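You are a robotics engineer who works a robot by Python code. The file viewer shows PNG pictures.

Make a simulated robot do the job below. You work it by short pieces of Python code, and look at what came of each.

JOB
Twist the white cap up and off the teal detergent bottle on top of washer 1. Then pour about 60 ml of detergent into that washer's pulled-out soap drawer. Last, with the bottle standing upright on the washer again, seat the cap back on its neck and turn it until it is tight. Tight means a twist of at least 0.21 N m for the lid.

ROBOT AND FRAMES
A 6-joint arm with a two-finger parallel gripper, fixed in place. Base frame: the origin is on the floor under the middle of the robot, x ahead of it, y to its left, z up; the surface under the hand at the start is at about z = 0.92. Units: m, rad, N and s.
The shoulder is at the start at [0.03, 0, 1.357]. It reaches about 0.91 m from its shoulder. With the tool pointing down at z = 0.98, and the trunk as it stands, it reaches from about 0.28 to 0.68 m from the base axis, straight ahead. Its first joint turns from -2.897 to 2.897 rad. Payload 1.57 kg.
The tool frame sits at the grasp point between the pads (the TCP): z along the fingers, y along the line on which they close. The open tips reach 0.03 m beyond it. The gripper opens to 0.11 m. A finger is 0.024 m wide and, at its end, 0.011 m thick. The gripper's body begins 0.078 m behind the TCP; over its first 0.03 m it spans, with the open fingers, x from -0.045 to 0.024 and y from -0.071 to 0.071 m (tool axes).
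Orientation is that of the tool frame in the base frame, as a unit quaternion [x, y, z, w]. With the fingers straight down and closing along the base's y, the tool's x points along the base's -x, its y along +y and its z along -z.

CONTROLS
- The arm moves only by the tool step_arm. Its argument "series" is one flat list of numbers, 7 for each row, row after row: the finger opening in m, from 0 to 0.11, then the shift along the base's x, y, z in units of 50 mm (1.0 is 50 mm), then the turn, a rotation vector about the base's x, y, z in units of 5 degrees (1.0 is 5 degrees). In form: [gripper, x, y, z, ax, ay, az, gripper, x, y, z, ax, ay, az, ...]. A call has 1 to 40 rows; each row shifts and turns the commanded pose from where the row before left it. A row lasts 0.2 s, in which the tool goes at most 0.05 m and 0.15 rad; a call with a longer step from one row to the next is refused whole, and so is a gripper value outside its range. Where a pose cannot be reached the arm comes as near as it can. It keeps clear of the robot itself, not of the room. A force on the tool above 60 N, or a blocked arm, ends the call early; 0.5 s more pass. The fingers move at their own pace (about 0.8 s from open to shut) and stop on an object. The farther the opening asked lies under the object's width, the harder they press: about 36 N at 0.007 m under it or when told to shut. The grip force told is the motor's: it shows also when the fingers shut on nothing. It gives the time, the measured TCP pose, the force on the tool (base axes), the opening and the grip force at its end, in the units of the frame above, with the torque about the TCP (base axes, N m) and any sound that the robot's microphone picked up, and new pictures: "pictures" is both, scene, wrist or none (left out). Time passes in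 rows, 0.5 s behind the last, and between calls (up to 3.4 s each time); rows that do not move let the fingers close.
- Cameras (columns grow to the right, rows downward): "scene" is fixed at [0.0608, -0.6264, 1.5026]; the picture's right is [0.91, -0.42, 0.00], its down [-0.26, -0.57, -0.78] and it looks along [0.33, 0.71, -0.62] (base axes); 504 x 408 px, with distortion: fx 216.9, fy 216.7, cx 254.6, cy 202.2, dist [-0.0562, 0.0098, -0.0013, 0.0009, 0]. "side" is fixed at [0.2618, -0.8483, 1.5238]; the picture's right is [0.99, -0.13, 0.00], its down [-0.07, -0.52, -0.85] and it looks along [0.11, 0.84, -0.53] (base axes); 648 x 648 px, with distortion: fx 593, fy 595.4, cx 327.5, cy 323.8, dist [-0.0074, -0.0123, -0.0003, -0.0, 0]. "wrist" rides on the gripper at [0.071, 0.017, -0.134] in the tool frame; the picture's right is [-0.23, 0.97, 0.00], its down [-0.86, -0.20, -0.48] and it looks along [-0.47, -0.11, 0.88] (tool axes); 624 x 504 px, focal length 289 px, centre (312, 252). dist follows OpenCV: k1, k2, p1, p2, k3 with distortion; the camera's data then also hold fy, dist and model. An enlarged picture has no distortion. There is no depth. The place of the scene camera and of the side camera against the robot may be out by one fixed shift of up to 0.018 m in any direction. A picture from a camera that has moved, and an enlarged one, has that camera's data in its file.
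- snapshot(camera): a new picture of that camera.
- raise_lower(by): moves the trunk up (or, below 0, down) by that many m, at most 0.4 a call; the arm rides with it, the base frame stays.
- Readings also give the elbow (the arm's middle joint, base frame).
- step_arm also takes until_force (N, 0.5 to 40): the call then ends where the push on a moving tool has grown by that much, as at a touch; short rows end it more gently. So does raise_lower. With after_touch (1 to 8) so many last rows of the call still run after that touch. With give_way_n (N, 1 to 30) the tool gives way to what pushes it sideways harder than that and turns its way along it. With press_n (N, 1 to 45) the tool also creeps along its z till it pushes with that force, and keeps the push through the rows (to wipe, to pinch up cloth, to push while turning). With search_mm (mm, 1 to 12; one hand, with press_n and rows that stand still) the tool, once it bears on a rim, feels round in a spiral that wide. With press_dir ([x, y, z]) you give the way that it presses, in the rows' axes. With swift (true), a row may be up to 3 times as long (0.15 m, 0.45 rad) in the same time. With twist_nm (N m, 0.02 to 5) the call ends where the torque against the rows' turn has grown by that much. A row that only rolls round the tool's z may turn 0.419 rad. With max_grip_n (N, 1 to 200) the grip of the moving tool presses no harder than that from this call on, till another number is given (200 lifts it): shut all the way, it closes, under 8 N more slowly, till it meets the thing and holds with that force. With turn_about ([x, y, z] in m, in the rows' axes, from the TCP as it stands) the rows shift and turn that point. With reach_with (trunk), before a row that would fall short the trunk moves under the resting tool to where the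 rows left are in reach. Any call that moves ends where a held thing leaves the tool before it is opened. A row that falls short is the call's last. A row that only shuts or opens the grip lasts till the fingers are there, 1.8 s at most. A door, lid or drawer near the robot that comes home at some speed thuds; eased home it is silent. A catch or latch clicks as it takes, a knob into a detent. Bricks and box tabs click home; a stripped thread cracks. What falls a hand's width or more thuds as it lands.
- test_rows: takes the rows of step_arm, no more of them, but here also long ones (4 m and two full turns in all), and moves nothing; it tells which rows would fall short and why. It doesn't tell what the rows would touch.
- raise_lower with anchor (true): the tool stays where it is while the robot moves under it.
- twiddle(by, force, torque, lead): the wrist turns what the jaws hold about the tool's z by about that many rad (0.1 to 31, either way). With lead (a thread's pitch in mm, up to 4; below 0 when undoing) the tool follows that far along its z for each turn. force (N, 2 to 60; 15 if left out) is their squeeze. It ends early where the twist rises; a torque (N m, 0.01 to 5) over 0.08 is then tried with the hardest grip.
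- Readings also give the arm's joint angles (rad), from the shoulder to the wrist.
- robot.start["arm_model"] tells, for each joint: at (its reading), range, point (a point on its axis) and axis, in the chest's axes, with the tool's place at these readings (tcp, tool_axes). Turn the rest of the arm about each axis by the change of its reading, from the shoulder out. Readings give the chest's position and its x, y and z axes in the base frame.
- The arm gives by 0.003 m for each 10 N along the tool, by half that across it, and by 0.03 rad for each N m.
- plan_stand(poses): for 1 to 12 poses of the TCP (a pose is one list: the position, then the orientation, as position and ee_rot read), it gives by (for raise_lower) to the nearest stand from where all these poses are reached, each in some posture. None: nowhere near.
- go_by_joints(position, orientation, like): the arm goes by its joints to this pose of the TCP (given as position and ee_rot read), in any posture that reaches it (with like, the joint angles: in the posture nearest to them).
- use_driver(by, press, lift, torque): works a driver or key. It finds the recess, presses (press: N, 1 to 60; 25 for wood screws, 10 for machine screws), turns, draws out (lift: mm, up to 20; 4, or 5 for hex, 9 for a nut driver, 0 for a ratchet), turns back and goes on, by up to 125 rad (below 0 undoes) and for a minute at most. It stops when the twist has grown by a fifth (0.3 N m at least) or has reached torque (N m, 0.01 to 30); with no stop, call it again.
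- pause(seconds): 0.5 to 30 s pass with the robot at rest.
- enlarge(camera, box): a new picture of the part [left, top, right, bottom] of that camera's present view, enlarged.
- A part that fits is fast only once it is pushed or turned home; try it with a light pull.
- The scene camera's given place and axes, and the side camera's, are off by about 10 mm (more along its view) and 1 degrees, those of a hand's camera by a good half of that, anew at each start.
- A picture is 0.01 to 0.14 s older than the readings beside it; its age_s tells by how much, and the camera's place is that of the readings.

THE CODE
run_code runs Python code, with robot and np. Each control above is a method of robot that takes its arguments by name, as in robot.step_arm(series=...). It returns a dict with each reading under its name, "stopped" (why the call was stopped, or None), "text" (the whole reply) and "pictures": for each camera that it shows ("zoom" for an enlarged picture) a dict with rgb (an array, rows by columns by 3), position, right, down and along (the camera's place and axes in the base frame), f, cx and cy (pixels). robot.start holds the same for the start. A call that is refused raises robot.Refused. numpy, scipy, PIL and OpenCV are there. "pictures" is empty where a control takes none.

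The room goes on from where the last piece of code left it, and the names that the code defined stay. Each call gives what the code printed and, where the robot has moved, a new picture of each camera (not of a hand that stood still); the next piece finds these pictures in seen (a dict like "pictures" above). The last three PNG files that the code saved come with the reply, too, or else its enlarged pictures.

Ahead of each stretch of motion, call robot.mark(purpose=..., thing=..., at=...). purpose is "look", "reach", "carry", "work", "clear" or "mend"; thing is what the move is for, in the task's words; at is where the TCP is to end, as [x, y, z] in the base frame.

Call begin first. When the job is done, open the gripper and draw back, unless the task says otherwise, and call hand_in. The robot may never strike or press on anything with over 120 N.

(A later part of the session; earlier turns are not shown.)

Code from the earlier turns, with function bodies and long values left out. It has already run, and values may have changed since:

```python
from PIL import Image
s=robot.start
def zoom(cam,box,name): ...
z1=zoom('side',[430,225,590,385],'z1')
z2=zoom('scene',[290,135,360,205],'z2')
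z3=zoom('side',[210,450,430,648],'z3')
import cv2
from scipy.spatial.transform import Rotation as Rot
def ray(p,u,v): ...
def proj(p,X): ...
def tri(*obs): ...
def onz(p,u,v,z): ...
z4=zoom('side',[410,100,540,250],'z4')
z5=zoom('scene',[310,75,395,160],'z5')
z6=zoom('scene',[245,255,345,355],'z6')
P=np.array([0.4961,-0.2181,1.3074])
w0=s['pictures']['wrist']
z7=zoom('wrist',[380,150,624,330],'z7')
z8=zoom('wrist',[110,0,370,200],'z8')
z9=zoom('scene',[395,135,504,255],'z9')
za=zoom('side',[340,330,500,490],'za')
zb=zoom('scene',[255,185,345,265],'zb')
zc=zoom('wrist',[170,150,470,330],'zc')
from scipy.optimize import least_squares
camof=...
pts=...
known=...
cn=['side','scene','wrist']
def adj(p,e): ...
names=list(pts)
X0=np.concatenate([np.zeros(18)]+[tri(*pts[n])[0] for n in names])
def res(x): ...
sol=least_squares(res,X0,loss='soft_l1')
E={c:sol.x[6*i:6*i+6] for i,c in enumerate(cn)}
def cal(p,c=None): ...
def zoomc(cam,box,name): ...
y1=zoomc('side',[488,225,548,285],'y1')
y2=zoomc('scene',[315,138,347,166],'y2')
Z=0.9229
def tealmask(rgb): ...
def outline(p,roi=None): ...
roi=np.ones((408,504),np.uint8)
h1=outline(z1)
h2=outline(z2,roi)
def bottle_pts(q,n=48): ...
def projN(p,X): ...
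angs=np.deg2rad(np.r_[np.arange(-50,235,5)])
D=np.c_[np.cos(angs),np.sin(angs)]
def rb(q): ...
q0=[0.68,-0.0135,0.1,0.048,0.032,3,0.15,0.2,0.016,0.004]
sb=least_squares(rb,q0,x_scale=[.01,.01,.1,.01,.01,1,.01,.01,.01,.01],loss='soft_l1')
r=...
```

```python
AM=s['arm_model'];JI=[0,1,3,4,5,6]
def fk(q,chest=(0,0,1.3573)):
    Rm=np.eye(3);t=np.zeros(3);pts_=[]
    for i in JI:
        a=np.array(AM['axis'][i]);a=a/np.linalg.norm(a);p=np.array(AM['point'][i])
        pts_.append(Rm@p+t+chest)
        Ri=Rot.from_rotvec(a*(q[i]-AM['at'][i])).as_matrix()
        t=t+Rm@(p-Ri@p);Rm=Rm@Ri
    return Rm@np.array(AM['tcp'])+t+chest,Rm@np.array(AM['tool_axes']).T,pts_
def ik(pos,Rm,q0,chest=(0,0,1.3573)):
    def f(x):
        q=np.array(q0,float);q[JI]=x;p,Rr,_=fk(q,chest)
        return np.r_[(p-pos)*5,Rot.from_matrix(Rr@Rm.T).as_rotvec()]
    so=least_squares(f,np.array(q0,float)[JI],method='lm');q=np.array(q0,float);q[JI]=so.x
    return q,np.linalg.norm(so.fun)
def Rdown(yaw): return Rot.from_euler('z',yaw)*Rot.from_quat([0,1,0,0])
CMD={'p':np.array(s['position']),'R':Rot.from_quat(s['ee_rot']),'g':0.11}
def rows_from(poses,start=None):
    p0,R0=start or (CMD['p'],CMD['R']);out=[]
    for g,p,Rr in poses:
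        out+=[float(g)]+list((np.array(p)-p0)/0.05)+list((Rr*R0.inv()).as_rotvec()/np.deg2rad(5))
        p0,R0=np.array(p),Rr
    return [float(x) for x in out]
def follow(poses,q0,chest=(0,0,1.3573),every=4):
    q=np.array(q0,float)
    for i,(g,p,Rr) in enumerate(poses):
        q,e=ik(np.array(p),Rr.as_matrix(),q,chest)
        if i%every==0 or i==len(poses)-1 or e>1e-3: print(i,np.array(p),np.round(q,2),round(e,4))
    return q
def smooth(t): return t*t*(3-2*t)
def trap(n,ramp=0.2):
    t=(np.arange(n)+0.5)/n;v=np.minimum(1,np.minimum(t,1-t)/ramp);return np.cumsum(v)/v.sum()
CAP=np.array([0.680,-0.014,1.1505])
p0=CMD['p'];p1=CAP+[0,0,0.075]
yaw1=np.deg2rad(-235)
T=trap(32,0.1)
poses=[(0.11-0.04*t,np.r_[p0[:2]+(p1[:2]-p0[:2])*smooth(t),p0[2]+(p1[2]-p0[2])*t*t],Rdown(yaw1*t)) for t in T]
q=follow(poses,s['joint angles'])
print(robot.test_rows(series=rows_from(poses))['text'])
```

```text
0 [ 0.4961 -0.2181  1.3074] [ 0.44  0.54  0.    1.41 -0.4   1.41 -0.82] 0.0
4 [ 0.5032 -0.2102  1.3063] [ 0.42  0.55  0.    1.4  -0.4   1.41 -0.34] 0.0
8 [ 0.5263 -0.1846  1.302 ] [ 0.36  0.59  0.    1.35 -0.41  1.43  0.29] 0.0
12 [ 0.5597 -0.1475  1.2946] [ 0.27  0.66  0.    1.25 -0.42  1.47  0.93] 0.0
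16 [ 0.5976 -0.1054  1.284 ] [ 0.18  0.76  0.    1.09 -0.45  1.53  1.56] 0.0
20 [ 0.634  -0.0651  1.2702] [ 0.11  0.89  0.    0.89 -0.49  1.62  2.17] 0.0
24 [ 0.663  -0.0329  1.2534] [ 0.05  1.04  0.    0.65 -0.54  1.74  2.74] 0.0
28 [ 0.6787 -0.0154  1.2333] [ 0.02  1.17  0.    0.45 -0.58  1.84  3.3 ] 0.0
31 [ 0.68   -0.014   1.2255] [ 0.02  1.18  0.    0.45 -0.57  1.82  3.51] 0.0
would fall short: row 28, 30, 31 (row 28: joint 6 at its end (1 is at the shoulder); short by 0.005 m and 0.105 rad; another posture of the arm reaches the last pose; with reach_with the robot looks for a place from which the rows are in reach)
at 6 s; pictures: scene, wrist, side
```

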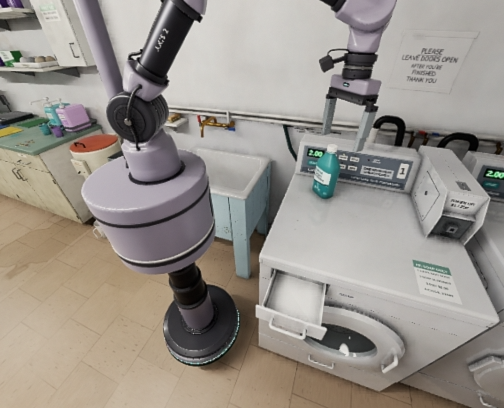

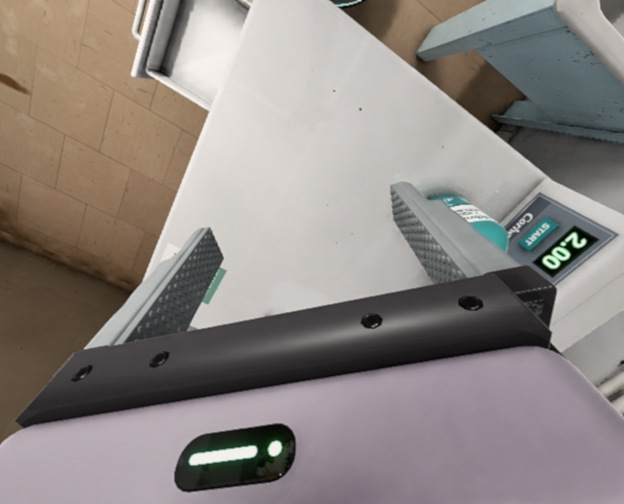

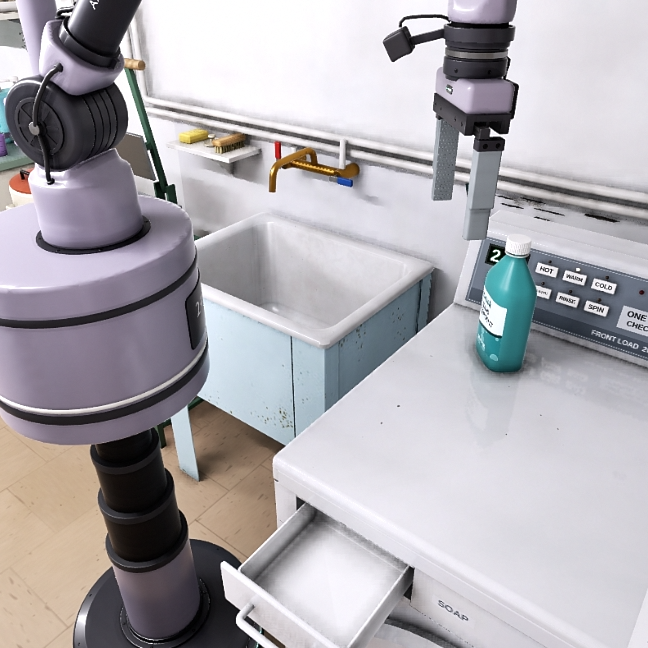

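```python
from scipy.spatial.transform import Slerp
def Rside(az,pitch):
    # tool z has azimuth az, pitched down by pitch; camera on top
    z=np.array([np.cos(az)*np.cos(pitch),np.sin(az)*np.cos(pitch),-np.sin(pitch)])
    y=np.array([np.sin(az),-np.cos(az),0]);x=np.cross(y,z)
    return Rot.from_matrix(np.c_[x,y,z])
def lin(a,b,n,ramp=0.25):
    sl=Slerp([0,1],Rot.concatenate([a[2],b[2]]))
    return [(a[0]+(b[0]-a[0])*t,np.array(a[1])+(np.array(b[1])-np.array(a[1]))*t,sl(min(1,t))) for t in trap(n,ramp)]
U=np.array([0.711,-0.703,0]);W=np.array([0.703,0.711,0]);DR=np.array([0.321,-0.354,0])
for dz in(0,-0.15):
  ch=(0,0,1.3573+dz)
  for pitch in(15,30):
    print('==== trunk',dz,'pitch',pitch)
    q,e=ik(np.array([0.6,-0.2,0.96]),Rdown(-np.pi/2).as_matrix(),[0.3,1,0,1,-0.4,1.4,0.8],ch);print(np.round(q,2),e)
    a=(0,[0.6,-0.2,1.0],Rdown(-np.pi/2));b=(0,[0.675,-0.12,1.05],Rside(np.deg2rad(87),np.deg2rad(pitch)));c=(0,[0.68,-0.014,1.01],b[2])
    q=follow(lin(a,b,10)+lin(b,c,4),q,ch,every=100)
    for sg in(1,-1):
        d=(0,DR-sg*0.1*U+[0,0,1.05],Rside(np.deg2rad(45),np.deg2rad(pitch)))
        q2=follow(lin(c,d,10),q,ch,every=100)
        e_=(0,DR-sg*0.13*U+[0,0,0.96],Rot.from_rotvec(W*sg*np.deg2rad(85))*d[2])
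        q3=follow(lin(d,e_,10),q2,ch,every=100)
        print('  sg',sg,[np.round(x,2) for x in fk(q3,ch)[2][2:]])
```

```text
] [1.25 1.84 0.   0.22 0.26 2.3  0.11] 0.0141
0 [ 0.3927 -0.4249  1.0476] [1.25 1.84 0.   0.22 0.28 2.29 0.08] 0.0125
1 [ 0.3943 -0.4265  1.0405] [ 1.26  1.86  0.    0.22  0.32  2.25 -0.01] 0.009
2 [ 0.3972 -0.4293  1.0287] [ 1.26  1.88  0.    0.22  0.39  2.19 -0.18] 0.0075
3 [ 0.4    -0.4321  1.0168] [ 1.27  1.91  0.    0.22  0.46  2.14 -0.36] 0.0128
4 [ 0.4028 -0.4348  1.005 ] [ 1.27  1.94  0.    0.22  0.53  2.09 -0.54] 0.0259
5 [ 0.4056 -0.4376  0.9932] [ 1.28  1.97  0.    0.22  0.6   2.06 -0.73] 0.0475
6 [ 0.4084 -0.4404  0.9813] [ 1.28  2.    0.    0.22  0.66  2.03 -0.93] 0.0781
7 [ 0.4112 -0.4432  0.9695] [ 1.28  2.03  0.    0.22  0.72  2.   -1.12] 0.1173
8 [ 0.4129 -0.4448  0.9624] [ 1.28  2.04  0.    0.22  0.75  1.99 -1.24] 0.1449
9 [ 0.4134 -0.4454  0.96  ] [ 1.28  2.05  0.    0.22  0.76  1.99 -1.28] 0.1547
  sg -1 [array([ 0.11, -0.28,  1.17]), array([ 0.14, -0.37,  1.13]), array([ 0.19, -0.53,  0.99]), array([ 0.25, -0.5 ,  0.99])]
==== trunk 0 pitch 30
[ 0.34  1.38  0.    0.92 -0.26  0.98  0.97] 8.007514432988449e-16
0 [ 0.602  -0.1979  1.0013] [ 0.34  1.29  0.    0.97 -0.25  1.04  0.93] 0.0
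4 [ 0.6375 -0.16    1.025 ] [ 0.44  1.65  0.    0.22 -0.07  1.78  0.52] 0.0393
5 [ 0.6474 -0.1495  1.0316] [0.46 1.66 0.   0.22 0.04 1.81 0.48] 0.0931
6 [ 0.6572 -0.1389  1.0382] [0.47 1.67 0.   0.22 0.14 1.83 0.46] 0.1462
7 [ 0.6671 -0.1284  1.0447] [0.48 1.7  0.   0.22 0.25 1.86 0.44] 0.1981
8 [ 0.673  -0.1221  1.0487] [0.49 1.71 0.   0.22 0.31 1.88 0.43] 0.2285
9 [ 0.675 -0.12   1.05 ] [0.49 1.71 0.   0.22 0.34 1.88 0.43] 0.2385
10 [ 0.6758 -0.1023  1.0433] [0.46 1.73 0.   0.22 0.35 1.87 0.44] 0.2212
11 [ 0.6775 -0.067   1.03  ] [0.41 1.75 0.   0.22 0.39 1.83 0.47] 0.1914
12 [ 0.6792 -0.0317  1.0167] [0.36 1.77 0.   0.22 0.43 1.78 0.5 ] 0.1678
13 [ 0.68  -0.014  1.01 ] [0.34 1.79 0.   0.22 0.45 1.76 0.51] 0.1584
0 [ 0.6687 -0.0211  1.0111] [0.36 1.79 0.   0.22 0.43 1.79 0.49] 0.1208
1 [ 0.6347 -0.0424  1.0142] [0.41 1.8  0.   0.22 0.38 1.89 0.44] 0.0115
6 [ 0.3518 -0.2198  1.0405] [ 1.1   2.62  0.   -1.31 -0.45  3.14  0.  ] 0.0302
7 [ 0.2952 -0.2553  1.0458] [  1.27   2.67   0.    -1.38 -38.13  40.84 -37.71] 0.1244
8 [ 0.2612 -0.2766  1.0489] [  1.38   2.69   0.    -1.4  -38.13  40.84 -37.73] 0.1767
9 [ 0.2499 -0.2837  1.05  ] [  1.41   2.69   0.    -1.4  -38.13  40.84 -37.74] 0.1932
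0 [ 0.2493 -0.2831  1.0476] [  1.41   2.69   0.    -1.39 -38.13  40.84 -37.71] 0.207
1 [ 0.2477 -0.2815  1.0405] [  1.39   2.69   0.    -1.35 -38.15  40.84 -37.64] 0.2475
2 [ 0.2448 -0.2787  1.0287] [  1.37   2.68   0.    -1.28 -38.18  40.84 -37.52] 0.3119
3 [ 0.242  -0.2759  1.0168] [  1.35   2.67   0.    -1.19 -38.2   40.84 -37.4 ] 0.371
4 [ 0.2392 -0.2732  1.005 ] [  1.34   2.64   0.    -1.08 -38.21  40.84 -37.29] 0.4236
5 [ 0.2364 -0.2704  0.9932] [  1.32   2.6    0.    -0.93 -38.24  40.84 -37.2 ] 0.4677
9 [ 0.2286 -0.2626  0.96  ] [  1.3    1.87   0.     0.71 -38.23  40.36 -37.02] 0.0
  sg 1 [array([ 0.11, -0.31,  1.22]), array([ 0.14, -0.39,  1.15]), array([ 0.17, -0.5 ,  0.97]), array([ 0.18, -0.43,  0.97])]
0 [ 0.6724 -0.0248  1.0111] [0.36 1.79 0.   0.22 0.44 1.78 0.5 ] 0.1352
1 [ 0.6497 -0.0572  1.0142] [0.42 1.79 0.   0.22 0.4  1.85 0.46] 0.0706
9 [ 0.3921 -0.4243  1.05  ] [ 1.21  2.02  0.   -0.33  0.07  2.39  0.34] 0.0
0 [ 0.3927 -0.4249  1.0476] [ 1.22  2.04  0.   -0.36  0.09  2.37  0.32] 0.0
9 [ 0.4134 -0.4454  0.96  ] [ 1.29  2.23  0.   -0.05  0.96  1.86 -1.12] 0.0
  sg -1 [array([ 0.1 , -0.24,  1.12]), array([ 0.13, -0.34,  1.09]), array([ 0.18, -0.51,  0.97]), array([ 0.25, -0.49,  0.97])]
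==== trunk -0.15 pitch 15
[ 0.34  1.06  0.    1.08 -0.32  1.18  0.91] 1.1206116144562455e-15
0 [ 0.602  -0.1979  1.0013] [ 0.35  1.01  0.    1.04 -0.33  1.3   0.85] 0.0
4 [ 0.6375 -0.16    1.025 ] [ 0.47  1.45  0.    0.22 -0.14  2.13  0.41] 0.0394
5 [ 0.6474 -0.1495  1.0316] [ 0.5   1.48  0.    0.22 -0.    2.16  0.4 ] 0.0936
6 [ 0.6572 -0.1389  1.0382] [0.52 1.51 0.   0.22 0.14 2.19 0.39] 0.1435
7 [ 0.6671 -0.1284  1.0447] [0.53 1.55 0.   0.22 0.28 2.21 0.39] 0.1886
8 [ 0.673  -0.1221  1.0487] [0.53 1.58 0.   0.22 0.37 2.23 0.4 ] 0.2132
9 [ 0.675 -0.12   1.05 ] [0.53 1.59 0.   0.22 0.4  2.23 0.4 ] 0.221
10 [ 0.6758 -0.1023  1.0433] [0.5  1.6  0.   0.22 0.42 2.21 0.41] 0.1981
11 [ 0.6775 -0.067   1.03  ] [0.45 1.62 0.   0.22 0.45 2.18 0.43] 0.1571
12 [ 0.6792 -0.0317  1.0167] [0.4  1.65 0.   0.22 0.48 2.13 0.45] 0.1226
13 [ 0.68  -0.014  1.01 ] [0.38 1.66 0.   0.22 0.5  2.11 0.46] 0.1078
0 [ 0.6687 -0.0211  1.0111] [0.39 1.66 0.   0.22 0.47 2.15 0.43] 0.0688
6 [ 0.3518 -0.2198  1.0405] [ 1.15  2.49  0.   -1.42  0.01  3.14  0.43] 0.0769
7 [ 0.2952 -0.2553  1.0458] [ 1.33  2.53  0.   -1.48  0.07  3.14  0.46] 0.1563
8 [ 0.2612 -0.2766  1.0489] [ 1.43  2.54  0.   -1.5   0.09  3.14  0.47] 0.2026
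9 [ 0.2499 -0.2837  1.05  ] [ 1.46  2.54  0.   -1.5   0.1   3.14  0.47] 0.2175
0 [ 0.2493 -0.2831  1.0476] [ 1.46  2.54  0.   -1.5   0.1   3.14  0.51] 0.2274
1 [ 0.2477 -0.2815  1.0405] [ 1.46  2.56  0.   -1.49  0.1   3.14  0.6 ] 0.2562
2 [ 0.2448 -0.2787  1.0287] [ 1.45  2.59  0.   -1.47  0.09  3.14  0.75] 0.301
3 [ 0.242  -0.2759  1.0168] [ 1.44  2.61  0.   -1.45  0.09  3.14  0.91] 0.3411
4 [ 0.2392 -0.2732  1.005 ] [ 1.44  2.64  0.   -1.42  0.09  3.14  1.07] 0.376
5 [ 0.2364 -0.2704  0.9932] [ 1.43  2.66  0.   -1.4   0.1   3.14  1.23] 0.4052
6 [ 0.2336 -0.2676  0.9813] [ 1.43  2.69  0.   -1.37  0.11  3.14  1.39] 0.4284
7 [ 0.2308 -0.2648  0.9695] [ 1.43  2.72  0.   -1.34  0.12  3.14  1.55] 0.4454
8 [ 0.2291 -0.2632  0.9624] [ 1.43  2.73  0.   -1.32  0.12  3.14  1.64] 0.4525
9 [ 0.2286 -0.2626  0.96  ] [ 1.43  2.74  0.   -1.31  0.12  3.14  1.68] 0.4544
  sg 1 [array([ 0.04, -0.1 ,  0.88]), array([ 0.06, -0.19,  0.93]), array([ 0.09, -0.41,  0.96]), array([ 0.14, -0.36,  0.96])]
0 [ 0.6724 -0.0248  1.0111] [0.4  1.66 0.   0.22 0.48 2.14 0.44] 0.0842
1 [ 0.6497 -0.0572  1.0142] [0.46 1.66 0.   0.22 0.42 2.22 0.39] 0.0182
9 [ 0.3921 -0.4243  1.05  ] [1.25 1.3  0.   0.87 0.29 2.23 0.06] 0.0
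0 [ 0.3927 -0.4249  1.0476] [1.25 1.3  0.   0.88 0.3  2.21 0.02] 0.0
9 [ 0.4134 -0.4454  0.96  ] [ 1.27  1.61  0.    0.74  0.65  2.14 -1.44] 0.0
  sg -1 [array([ 0.13, -0.33,  1.16]), array([ 0.16, -0.42,  1.11]), array([ 0.2 , -0.57,  0.96]), array([ 0.26, -0.53,  0.96])]
==== trunk -0.15 pitch 30
[ 0.34  1.06  0.    1.08 -0.32  1.18  0.91] 1.1206116144562455e-15
0 [ 0.602  -0.1979  1.0013] [ 0.34  1.01  0.    1.05 -0.33  1.29  0.85] 0.0
4 [ 0.6375 -0.16    1.025 ] [ 0.44  1.42  0.    0.22 -0.23  2.1   0.46] 0.0062
5 [ 0.6474 -0.1495  1.0316] [ 0.46  1.44  0.    0.22 -0.11  2.11  0.45] 0.0531
6 [ 0.6572 -0.1389  1.0382] [0.47 1.46 0.   0.22 0.   2.13 0.45] 0.0971
7 [ 0.6671 -0.1284  1.0447] [0.48 1.48 0.   0.22 0.13 2.14 0.45] 0.138
8 [ 0.673  -0.1221  1.0487] [0.49 1.5  0.   0.22 0.2  2.15 0.46] 0.161
9 [ 0.675 -0.12   1.05 ] [0.49 1.51 0.   0.22 0.23 2.15 0.46] 0.1683
10 [ 0.6758 -0.1023  1.0433] [0.47 1.52 0.   0.22 0.24 2.13 0.47] 0.1456
11 [ 0.6775 -0.067   1.03  ] [0.42 1.54 0.   0.22 0.27 2.1  0.5 ] 0.1048
12 [ 0.6792 -0.0317  1.0167] [0.37 1.56 0.   0.22 0.3  2.06 0.53] 0.0705
13 [ 0.68  -0.014  1.01 ] [0.34 1.58 0.   0.22 0.32 2.03 0.55] 0.0558
0 [ 0.6687 -0.0211  1.0111] [0.36 1.58 0.   0.22 0.29 2.07 0.53] 0.0168
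9 [ 0.2499 -0.2837  1.05  ] [ 1.41  0.74  0.    1.92  0.32  1.63 -0.09] 0.0
0 [ 0.2493 -0.2831  1.0476] [ 1.4   0.75  0.    1.9   0.3   1.64 -0.05] 0.0
9 [ 0.2286 -0.2626  0.96  ] [ 1.3   1.37  0.    1.32 -0.4   2.47  0.77] 0.0
  sg 1 [array([ 0.12, -0.33,  1.24]), array([ 0.14, -0.41,  1.17]), array([ 0.17, -0.5 ,  0.97]), array([ 0.18, -0.43,  0.97])]
0 [ 0.6724 -0.0248  1.0111] [0.36 1.58 0.   0.22 0.3  2.06 0.53] 0.0321
9 [ 0.3921 -0.4243  1.05  ] [ 1.21  1.9   0.   -0.57 -0.19  2.85  0.29] 0.0
0 [ 0.3927 -0.4249  1.0476] [ 1.22  1.92  0.   -0.6  -0.14  2.8   0.31] 0.0
9 [ 0.4134 -0.4454  0.96  ] [ 1.29  2.37  0.   -0.78  0.93  1.89 -0.54] 0.0
  sg -1 [array([ 0.09, -0.21,  0.94]), array([ 0.12, -0.3 ,  0.97]), array([ 0.18, -0.51,  0.97]), array([ 0.25, -0.49,  0.97])]
at 6 s; pictures: none, as the robot has not moved
```

```python
LO=np.array([r_[0] for r_ in AM['range']]);HI=np.array([r_[1] for r_ in AM['range']])
def wrap(a): return (a+np.pi)%(2*np.pi)-np.pi
def allik(pos,Rr,ch=(0,0,1.3573),n=25):
    rng=np.random.default_rng(0);out=[]
    for i in range(n):
        q0=np.array([-np.arctan2(pos[1],pos[0]),1,0,1.2,*rng.uniform(-3,3,3)])
        q,e=ik(np.array(pos),Rr.as_matrix(),q0,ch);q=wrap(q)
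        if e<1e-4 and q[3]>0 and abs(q[0]+np.arctan2(pos[1],pos[0]))<1.3 and not any(np.abs(wrap(q-o)).max()<0.02 for o in out):out.append(q)
    return out
def trace(poses,q0,ch=(0,0,1.3573)):
    q=np.array(q0,float);Q=[q];em=0
    for g,p,Rr in poses:
        q,e=ik(np.array(p),Rr.as_matrix(),q,ch);Q.append(q);em=max(em,e)
    Q=np.array(Q)
    print('   end',np.round(q,2),'err',round(em,3),'maxstep',np.round(np.abs(np.diff(Q,axis=0)).max(),2),'lim margin',np.round(np.minimum(Q-LO,HI-Q)[:,JI].min(0),2),'min|j6|',np.round(np.abs(Q[:,5]).min(),2))
    return q
for dz in(0,):
  ch=(0,0,1.3573+dz)
  for pitch in(5,20):
    c=(0,[0.68,-0.014,1.02],Rside(np.deg2rad(-3),np.deg2rad(pitch)))
    for q in allik(c[1],c[2],ch):
      print('==== trunk',dz,'pitch',pitch,np.round(q,2))
      for az in(-15,15,45):
        A=np.deg2rad(az);fw=np.array([np.cos(A),np.sin(A),0]);lf=np.array([-np.sin(A),np.cos(A),0])
        for sg in(1,-1): # sg=1: mouth goes to the hand's left
            d=(0,DR-sg*0.1*lf+[0,0,1.08],Rside(A,np.deg2rad(pitch)))
            e_=(0,DR-sg*0.13*lf+[0,0,0.97],Rot.from_rotvec(-fw*sg*np.deg2rad(85))*d[2])
            print(' az',az,'sg',sg,end='');trace(lin(c,d,12)+lin(d,e_,10),q,ch)
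```

```text
==== trunk 0 pitch 5 [ 0.    1.48  0.    1.58  0.56 -1.68 -2.64]
 az -15 sg 1   end [ 1.5   1.68  0.    1.39 -0.56 -1.86 -3.97] err 0.0 maxstep 0.21 lim margin [ 1.36  0.38  0.52  2.18  0.74 -0.97] min|j6| 1.68
 az -15 sg -1   end [ 1.14  1.74  0.    1.93 -0.15 -2.35 -1.22] err 0.0 maxstep 0.21 lim margin [1.69 0.32 0.25 2.22 0.36 0.26] min|j6| 1.68
 az 15 sg 1   end [ 1.41  1.93  0.    0.56 -0.97 -1.91 -3.36] err 0.0 maxstep 0.25 lim margin [ 1.45  0.13  0.53  1.76  0.94 -0.36] min|j6| 1.68
 az 15 sg -1   end [ 1.48  1.66  0.    1.67 -1.24 -1.83 -1.27] err 0.0 maxstep 0.29 lim margin [1.38 0.4  0.43 1.62 0.7  0.15] min|j6| 1.68
 az 45 sg 1   end [ 1.27  2.01  0.    0.22 -1.1  -2.08 -3.04] err 0.251 maxstep 0.48 lim margin [ 1.59  0.05  0.19  1.7   0.4  -0.04] min|j6| 1.68
 az 45 sg -1   end [ 1.48  1.72  0.    1.16 -1.57 -2.17 -0.71] err 0.0 maxstep 0.34 lim margin [1.39 0.33 0.59 1.25 0.69 0.27] min|j6| 1.68
==== trunk 0 pitch 5 [ 0.    1.48  0.    1.58  2.68  1.68 -0.51]
 az -15 sg 1   end [ 1.5   1.68  0.    1.39  1.4   1.86 -2.  ] err 0.0 maxstep 0.21 lim margin [1.36 0.38 0.52 0.18 0.74 1.  ] min|j6| 1.68
 az -15 sg -1   end [1.14 1.74 0.   1.93 1.24 2.35 0.16] err 0.0 maxstep 0.21 lim margin [1.69 0.32 0.25 0.18 0.36 1.71] min|j6| 1.68
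 az 15 sg 1   end [ 1.41  1.93  0.    0.56  0.94  1.91 -1.45] err 0.0 maxstep 0.25 lim margin [1.45 0.13 0.53 0.18 0.94 1.55] min|j6| 1.68
 az 15 sg -1   end [1.48 1.66 0.   1.67 0.74 1.83 0.72] err 0.0 maxstep 0.25 lim margin [1.38 0.4  0.43 0.18 0.7  1.98] min|j6| 1.68
 az 45 sg 1   end [ 1.27  2.01  0.    0.22  0.63  2.08 -1.31] err 0.251 maxstep 0.48 lim margin [1.59 0.05 0.19 0.18 0.4  1.69] min|j6| 1.68
 az 45 sg -1   end [1.48 1.72 0.   1.16 0.05 2.17 0.91] err 0.0 maxstep 0.32 lim margin [1.39 0.33 0.59 0.18 0.69 2.09] min|j6| 1.68
==== trunk 0 pitch 20 [ 0.    1.31  0.    1.69  0.4  -1.27 -2.8 ]
 az -15 sg 1   end [ 1.4   1.64  0.    1.59 -0.15 -1.97 -4.06] err 0.0 maxstep 0.24 lim margin [ 1.4   0.42  0.4   2.03  0.9  -1.05] min|j6| 1.27
 az -15 sg -1   end [ 1.25  1.67  0.    1.82 -0.69 -1.99 -1.34] err 0.0 maxstep 0.23 lim margin [1.61 0.39 0.12 2.17 0.88 0.11] min|j6| 1.27
 az 15 sg 1   end [ 1.39  1.73  0.    1.1  -0.78 -1.76 -3.78] err 0.0 maxstep 0.26 lim margin [ 1.47  0.33  0.58  1.51  1.1  -0.78] min|j6| 1.27
 az 15 sg -1   end [ 1.41  1.65  0.    1.51 -1.43 -1.86 -1.07] err 0.0 maxstep 0.26 lim margin [1.43 0.41 0.29 1.39 1.   0.05] min|j6| 1.27
 az 45 sg 1   end [ 1.28  2.05  0.    0.22 -1.04 -1.97 -3.12] err 0.074 maxstep 0.3 lim margin [ 1.58  0.01  0.19  1.39  0.76 -0.12] min|j6| 1.27
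 az 45 sg -1   end [ 1.37  1.78  0.    0.94 -1.56 -2.4  -0.48] err 0.0 maxstep 0.31 lim margin [1.42 0.28 0.46 1.02 0.46 0.16] min|j6| 1.27
==== trunk 0 pitch 20 [ 0.    1.31  0.    1.69  2.84  1.27 -0.36]
 az -15 sg 1   end [ 1.4   1.64  0.    1.6   1.71  1.97 -2.2 ] err 0.0 maxstep 0.27 lim margin [1.4  0.42 0.4  0.02 0.9  0.8 ] min|j6| 1.27
 az -15 sg -1   end [1.25 1.67 0.   1.83 1.15 1.99 0.49] err 0.0 maxstep 0.21 lim margin [1.61 0.39 0.12 0.02 0.88 2.07] min|j6| 1.27
 az 15 sg 1   end [ 1.39  1.73  0.    1.1   1.27  1.76 -1.73] err 0.0 maxstep 0.25 lim margin [1.47 0.33 0.58 0.02 1.1  1.28] min|j6| 1.27
 az 15 sg -1   end [1.41 1.65 0.   1.51 0.53 1.86 0.89] err 0.0 maxstep 0.22 lim margin [1.43 0.41 0.29 0.02 1.   2.12] min|j6| 1.27
 az 45 sg 1   end [ 1.28  2.05  0.    0.22  0.81  1.97 -1.27] err 0.074 maxstep 0.29 lim margin [1.58 0.01 0.19 0.02 0.76 1.73] min|j6| 1.27
 az 45 sg -1   end [ 1.37  1.78  0.    0.94 -0.24  2.4   0.84] err 0.0 maxstep 0.29 lim margin [1.42 0.28 0.46 0.02 0.46 2.17] min|j6| 1.27
at 6 s; pictures: none, as the robot has not moved
```

```python
LOG=[]
def show(r):
    print({k:r.get(k) for k in('time_s','position','ee_rot','wrist_force','mean force','wrist_torque','grip_width','gripper_force','joint angles','chest position','stopped') if k in r})
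    extra=[l for l in r['text'].split('\n') if l.split(':')[0] not in('time_s','position','ee_rot','wrist_force','mean force','wrist_torque','grip_width','gripper_force','joint angles','elbow','trunk travel left (down, up)','chest position','chest axes')]
    if extra: print(extra)
def sync(r):
    CMD['p']=np.array(r['position']);CMD['R']=Rot.from_quat(r['ee_rot'])
def go(poses,**kw):
    global last
    r=robot.step_arm(series=rows_from(poses),**kw);last=r;LOG.append(r)
    CMD['g']=poses[-1][0]
    if r['stopped'] or any(k in kw for k in('press_n','give_way_n')): sync(r)
    else: CMD['p']=np.array(poses[-1][1],float);CMD['R']=poses[-1][2]
    show(r);return r
def here(): return (CMD['g'],CMD['p'].copy(),CMD['R'])
p0=CMD['p'];p1=CAP+[0,0,0.062]
yaw1=np.deg2rad(-195)
T=trap(27,0.1)
poses=[(0.11-0.04*t,np.r_[p0[:2]+(p1[:2]-p0[:2])*smooth(t),p0[2]+(p1[2]-p0[2])*(0.5*t*t+0.5*smooth(t))],Rdown(yaw1*t)) for t in T]
print(robot.test_rows(series=rows_from(poses))['text'])
robot.mark(purpose='reach',thing='white cap',at=[float(x) for x in CAP+[0,0,0.013]])
r=go(poses)
```

```text
every row is in reach
{'time_s': 11.8, 'position': [0.6803, -0.0138, 1.2135], 'ee_rot': [0.992, -0.13, 0.002, 0.002], 'wrist_force': [-0.3, 0.0, 0.8], 'wrist_torque': [0.0, -0.01, 0.0], 'grip_width': 0.07, 'gripper_force': 0.1, 'joint angles': [0.021, 1.175, 0.0, 0.51, -0.545, 1.752, 2.841], 'chest position': [-0.0005, -0.0003, 1.3573], 'stopped': None}
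["joints allow a turn about the tool's z of: [0.175, -5.76]"]
at 12 s; pictures: scene, wrist, side
```

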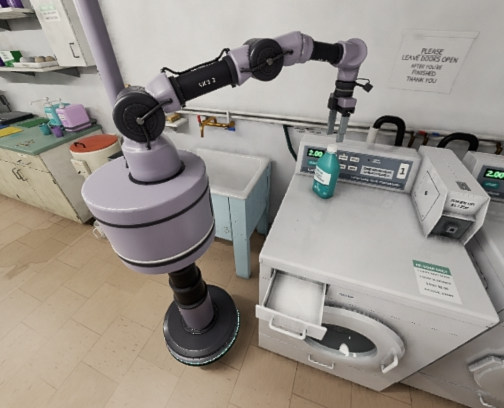

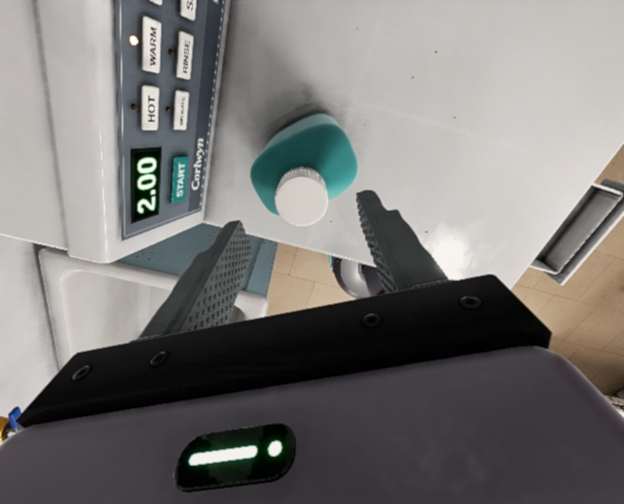

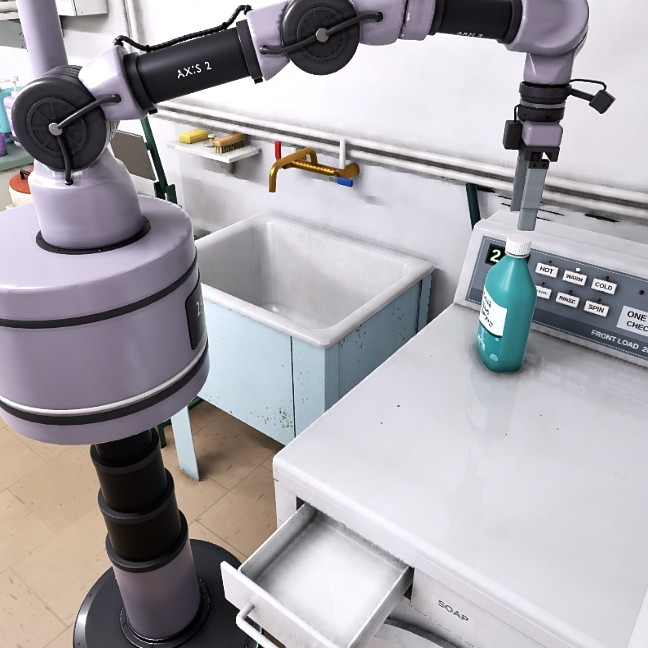

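```python
POSE={}
def Zm(cam,box,name):
    p=zoom_(cam,box,name);camof[id(p)]=cam;POSE[id(p)]=(np.array(last['position']),Rot.from_quat(last['ee_rot']),last['grip_width']);KEEP.append(p);return p
KEEP=[]
def zoom_(cam,box,name):
    p=robot.enlarge(camera=cam,box=box)['pictures']['zoom'];Image.fromarray(p['rgb']).save(name+'.png');return p
a1=Zm('wrist',[220,100,410,260],'a1')
a2=Zm('side',[470,160,580,270],'a2')
a3=Zm('scene',[305,110,365,165],'a3')
print({k:v for k,v in a1.items() if k!='rgb'})
```

```text
{'position': array([ 0.742 , -0.0489,  1.3487]), 'right': array([-0.4705, -0.8824,  0.0038]), 'down': array([-0.7758,  0.4156,  0.4749]), 'along': array([-0.4205,  0.2205, -0.8801]), 'f': 910.1, 'cx': 302.6, 'cy': 478.8, 'age_s': 0.05}
at 12 s; pictures: a1.png, a2.png, a3.png
```

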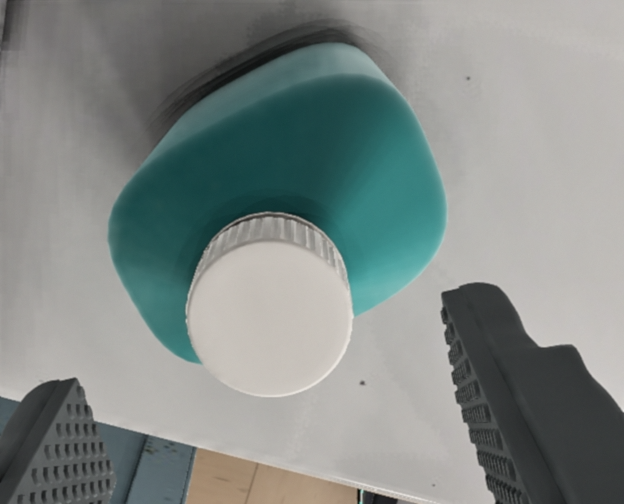

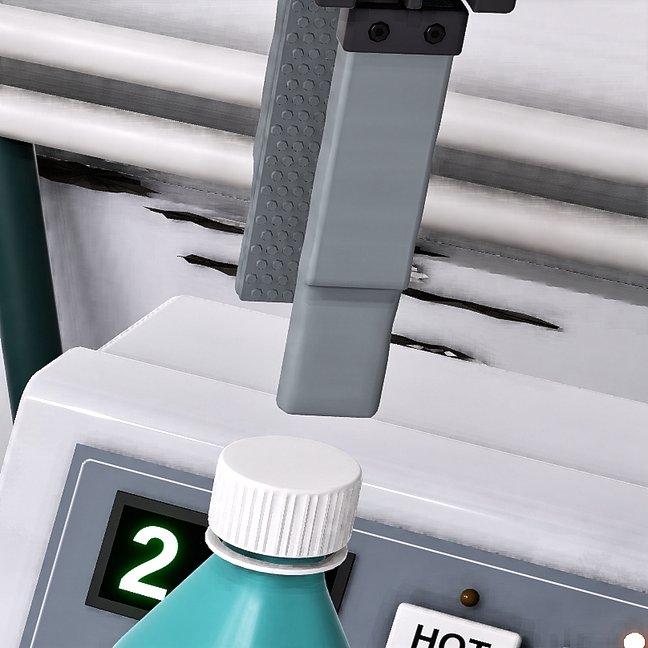

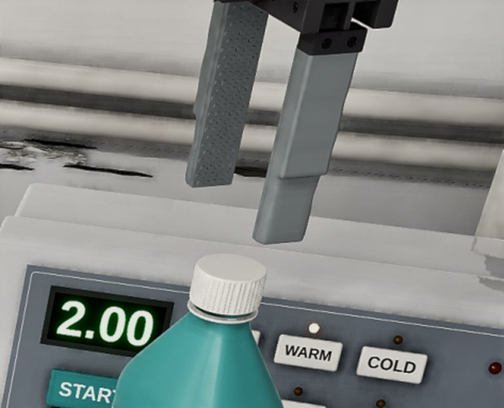

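```python
a4=Zm('wrist',[330,10,480,130],'a4')
a5=Zm('wrist',[90,20,250,250],'a5')
```

```text
at 12 s; pictures: a4.png, a5.png
```

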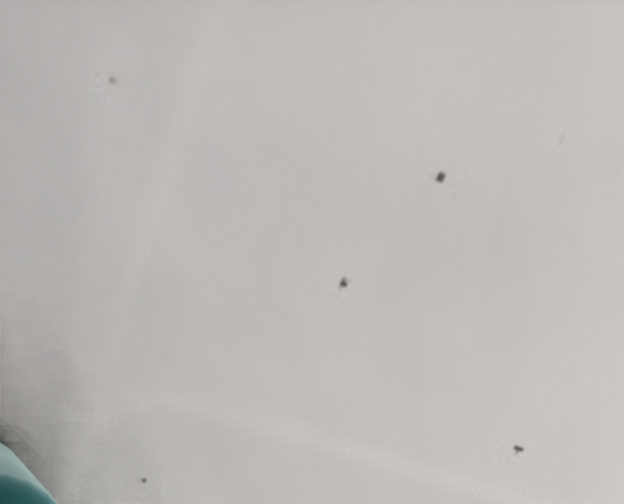

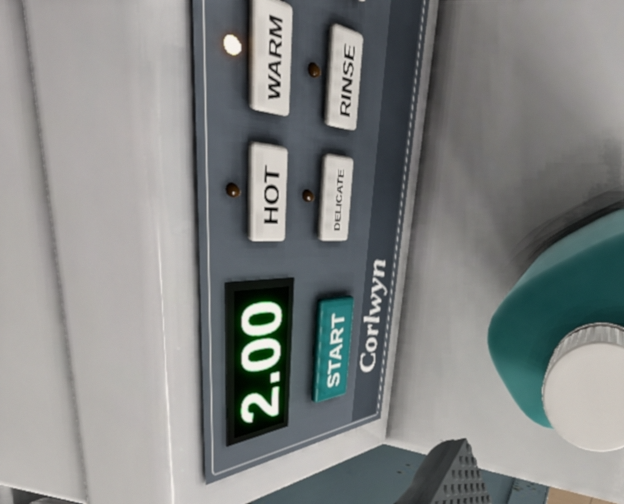

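```python
for z in(z1,z2,z3,z4,z5,z6,z7,z8,z9,za,zb,zc): POSE[id(z)]=(P,Rot.from_quat([0,1,0,0]),0.11)
def adjc(p,e,cam):
    if cam!='wrist': return adj(p,e)
    B=np.c_[p['right'],p['down'],p['along']]
    return adj(p,np.r_[B@e[:3],B@e[3:]])
B0=np.c_[w0['right'],w0['down'],w0['along']]
Ew=np.r_[B0.T@E['wrist'][:3],B0.T@E['wrist'][3:]]
for i,n in enumerate(names):
    X=sol.x[18+3*i:21+3*i]
    print(n,[np.round(proj(adjc(p,Ew,'wrist'),X)) for p in(a1,a4,a5)])
```

```text
speckA [array([659., 417.]), array([396., 927.]), array([871., 465.])]
speckB [array([747., 440.]), array([511., 958.]), array([932., 481.])]
speckC [array([814., 468.]), array([601., 995.]), array([979., 501.])]
speckD [array([358., 384.]), array([ -1., 884.]), array([662., 443.])]
speckE [array([747.,  56.]), array([512., 450.]), array([932., 214.])]
cap [array([254., 318.]), array([-139.,  796.]), array([589., 396.])]
warm [array([-280., -191.]), array([-844.,  125.]), array([218.,  43.])]
disp_tl [array([-271.,  392.]), array([-832.,  894.]), array([224., 448.])]
disp_bl [array([-189.,  362.]), array([-724.,  854.]), array([281., 427.])]
panel_bl [array([-54., 350.]), array([-546.,  839.]), array([375., 419.])]
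panel_tl [array([-319.,  434.]), array([-896.,  949.]), array([191., 477.])]
drawer_fl [array([1090.,  581.]), array([ 965., 1144.]), array([1171.,  579.])]
drawer_fr [array([1334.,  288.]), array([1288.,  757.]), array([1341.,  375.])]
at 12 s; pictures: none, as the robot has not moved
```

```python
pts['speckD']+=[(a1,362.5,383)]
pts['speckE']+=[(a4,518.5,449)]
pts['warm']+=[(a5,232,44.5),(a2,635,641),(a3,314.5,328.5)]
pts['disp_tl']+=[(a5,226,445),(a2,117,491),(a3,53,286)]
pts['disp_bl']+=[(a5,286,426),(a2,85,603),(a3,40,340)]
pts['panel_bl']+=[(a5,381,419)]
pts['panel_tl']+=[(a5,206,483),(a2,76,444),(a3,27,264)]
pts['hot']=[(a5,233,189.5),(a2,470,597),(z1,485,150)]
pts['cap']=[(y1,338,151),(y2,277,117),(a1,269.5,317),(a2,291,464),(a3,231,268.5)]
# y1,y2 were already corrected: undo for the fit
def raw(p,cam):
    q=dict(p);q.update({k:s['pictures'][cam][k] for k in('position','right','down','along')});camof[id(q)]=cam;KEEP.append(q);return q
y1r,y2r=raw(y1,'side'),raw(y2,'scene')
pts['cap']=[(y1r,338,151),(y2r,277,117)]+pts['cap'][2:]
pts['speckF']=[(a4,343,283),(zb,498,140),(zc,378.5,239.5)]
pts['speckG']=[(a4,440.5,177),(zc,346.5,258)]
# finger points in the tool frame: (x, side, dy from inner face, z)
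kn=[(.012,1,0,[(z4,143,435),(z5,109,293),(zc,458,139),(a1,442,292)]),
    (-.012,1,0,[(z4,221,431),(z5,139,288),(zc,464,209)]),
    (.012,-1,0,[(z4,270,590),(z5,245,364),(zc,82,226),(a1,76,377)]),
    (-.012,-1,0,[(zc,112,289),(a2,242,301),(a3,192,187)]),
    (.012,-1,0,[(a3,230,184)]),
    (0,-1,.009,[(z4,328,603)]),(0,1,.009,[(a2,330,416),(a3,283,242)])]
names=list(pts)
def c_(p,Ee): cam=camof[id(p)];return adjc(p,Ee[cam],cam)
E0=dict(E);E0['wrist']=Ew
X0=np.concatenate([E0[c] for c in cn]+[tri(*[(c_(p,E0),u,v) for p,u,v in pts[n]])[0] for n in names]+[[0,0,0]])
def res(x):
    Ee={c:x[6*i:6*i+6] for i,c in enumerate(cn)};r=[];lab=[]
    for c in cn:
        sc=0.6 if c=='wrist' else 1
        r+=list(Ee[c][:3]/(0.008*sc))+list(Ee[c][3:]/(0.012*sc));lab+=[c]*6
    for i,n in enumerate(names):
        X=x[18+3*i:21+3*i]
        for p,u,v in pts[n]:
            r+=list((proj(c_(p,Ee),X)-[u,v])/(3 if n.startswith('drawer') else 1.5));lab+=[n]*2
        if n.startswith('speck'): r.append((X[2]-x[20])/0.0003);lab+=[n]
    f=x[-3:];r+=list(f/0.001);lab+=['f']*3
    for xx,sd,dy,ob in kn:
        for p,u,v in ob:
            pp,Rr,g=POSE[id(p)]
            X=pp+Rr.apply([xx+np.sign(xx)*f[0],sd*(g/2+dy+f[1]),0.03+f[2]])
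            r+=list((proj(c_(p,Ee),X)-[u,v])/2.5);lab+=['fing']*2
    res.lab=lab
    return np.array(r)
sol=least_squares(res,X0,loss='soft_l1')
print(sol.cost)
EE={c:sol.x[6*i:6*i+6] for i,c in enumerate(cn)};print(EE,sol.x[-3:])
PT={n:sol.x[18+3*i:21+3*i] for i,n in enumerate(names)}
for n in names:print(n,PT[n])
rr=res(sol.x);print([(l,round(v,1)) for l,v in zip(res.lab,rr) if abs(v)>1.5])
def C(p): return c_(p,EE)
zc_=PT['cap'][2]
for uv in[(187,316),(352,318),(270,396),(270,240)]:
    X=onz(C(a1),*uv,zc_-0.001);print(X,np.linalg.norm(X[:2]-PT['cap'][:2]))
```

```text
41.69781680246335
{'side': array([-0.0012,  0.0031,  0.0103,  0.0056,  0.0029, -0.0054]), 'scene': array([-0.0039,  0.005 ,  0.0043,  0.0076,  0.0038, -0.0063]), 'wrist': array([ 0.0064,  0.0014, -0.0018, -0.0137, -0.0018,  0.0109])} [-0.0009  0.0012  0.0002]
speckA [ 0.4705 -0.125   0.9223]
speckB [ 0.4351 -0.1614  0.9223]
speckC [ 0.4005 -0.1886  0.9223]
speckD [0.5619 0.0037 0.9223]
speckE [ 0.6173 -0.2115  0.9223]
cap [ 0.6811 -0.0159  1.1511]
warm [0.8428 0.0582 1.0495]
disp_tl [0.7215 0.1817 1.0535]
disp_bl [0.712  0.1727 1.0172]
panel_bl [0.6785 0.1657 0.9381]
panel_tl [0.7119 0.1984 1.0638]
drawer_fl [ 0.1905 -0.342   0.872 ]
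drawer_fr [ 0.333  -0.4826  0.8695]
hot [0.8059 0.0945 1.0501]
speckF [ 0.6889 -0.1766  0.9223]
speckG [ 0.7009 -0.2108  0.9223]
[('wrist', np.float64(-1.9)), ('wrist', np.float64(1.5)), ('panel_tl', np.float64(-7.3)), ('fing', np.float64(-5.3)), ('fing', np.float64(-3.8)), ('fing', np.float64(2.0)), ('fing', np.float64(1.6)), ('fing', np.float64(3.8)), ('fing', np.float64(-3.7)), ('fing', np.float64(-3.6)), ('fing', np.float64(2.8))]
[0.6901 0.0008 1.1501] 0.018944845684175822
[ 0.6714 -0.0322  1.1501] 0.018966420093959182
[ 0.6636 -0.006   1.1501] 0.020117062772335343
[ 0.6961 -0.0246  1.1501] 0.017342909425700534
at 12 s; pictures: none, as the robot has not moved
```

```python
CAP=np.array([0.6803,-0.0155,1.151])
G1=CAP+[0,0,0.0125]
robot.mark(purpose='reach',thing='white cap',at=[float(x) for x in G1])
poses=lin(here(),(0.058,G1,Rdown(yaw1)),6)
poses+=[(0.0,G1,Rdown(yaw1))]
r=go(poses)
b1=Zm('side',[470,190,570,290],'b1')
b2=Zm('wrist',[220,140,410,300],'b2')
```

```text
{'time_s': 13.7, 'position': [0.6815, -0.0148, 1.1623], 'ee_rot': [0.992, -0.13, -0.002, -0.001], 'wrist_force': [0.5, 1.2, -0.4], 'wrist_torque': [0.0, -0.02, 0.01], 'grip_width': 0.0361, 'gripper_force': 35.8, 'joint angles': [0.024, 1.227, 0.0, 0.56, -0.482, 1.623, 2.892], 'chest position': [-0.0001, -0.0003, 1.3573], 'stopped': None}
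["joints allow a turn about the tool's z of: [0.0, -5.76]"]
at 14 s; pictures: scene, wrist, side, b1.png, b2.png
```

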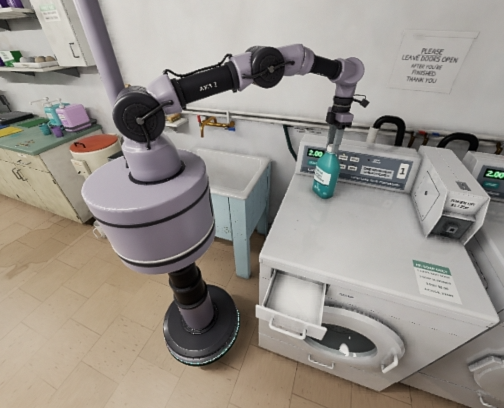

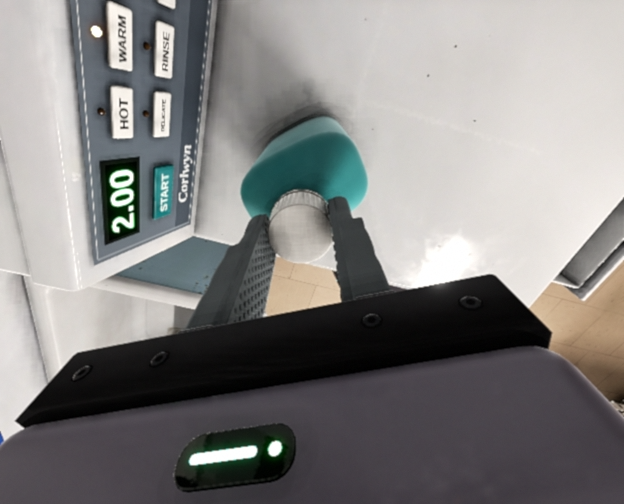

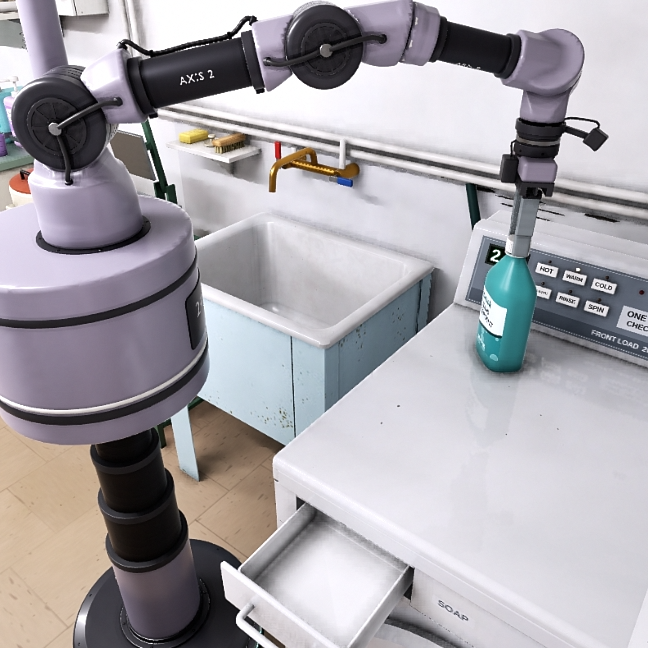

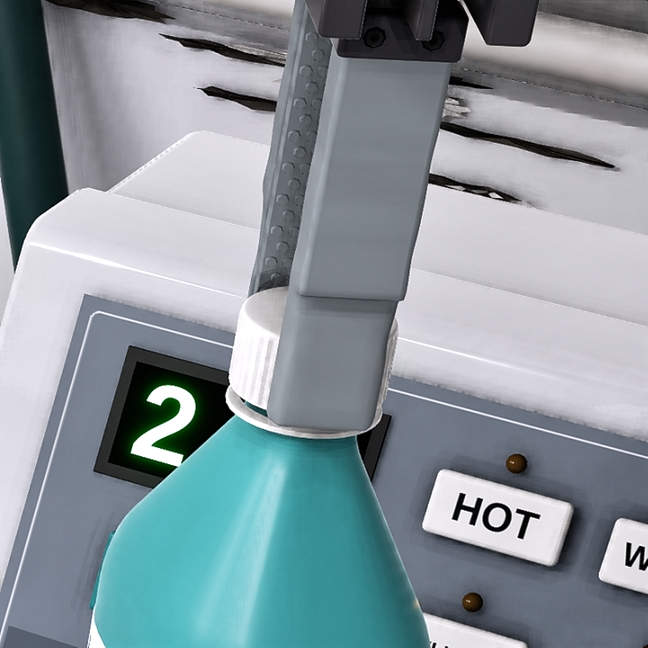

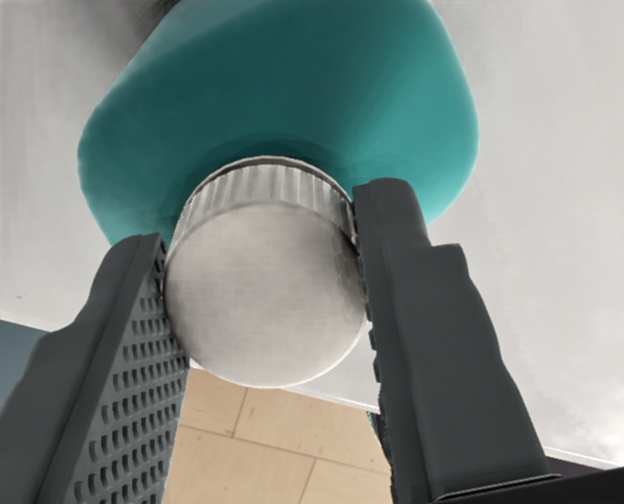

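```python
def step(rows,**kw):
    global last
    r=robot.step_arm(series=[float(x) for row in rows for x in row],**kw);last=r;LOG.append(r);sync(r);CMD['g']=rows[-1][0];show(r);return r
def yawof(r): 
    x=Rot.from_quat(r['ee_rot']).apply([1,0,0]);return np.rad2deg(np.arctan2(-x[1],-x[0]))
robot.mark(purpose='work',thing='white cap',at=[float(x) for x in G1])
rows=[[0,0,0,0,0,0,0]]*4+[[0,0,0,0,0,0,a] for a in(0.4,0.6,0.8,0.8,0.8,0.8,0.8)]
r=step(rows,press_n=24)
print(yawof(r))
b3=Zm('side',[430,225,590,385],'b3')
b4=Zm('wrist',[220,100,410,290],'b4')
```

```text
{'time_s': 16.3, 'position': [0.6803, -0.0144, 1.1643], 'ee_rot': [0.997, 0.081, 0.004, -0.001], 'wrist_force': [-1.8, -1.6, 25.9], 'wrist_torque': [0.09, 0.18, -0.32], 'grip_width': 0.0361, 'gripper_force': 36.5, 'joint angles': [0.024, 1.215, 0.0, 0.586, -0.471, 1.592, 2.484], 'chest position': [-0.0018, 0.0006, 1.3573], 'stopped': None}
["joints allow a turn about the tool's z of: [0.524, -5.411]"]
-170.71087023911073
at 16 s; pictures: scene, wrist, side, b3.png, b4.png
```

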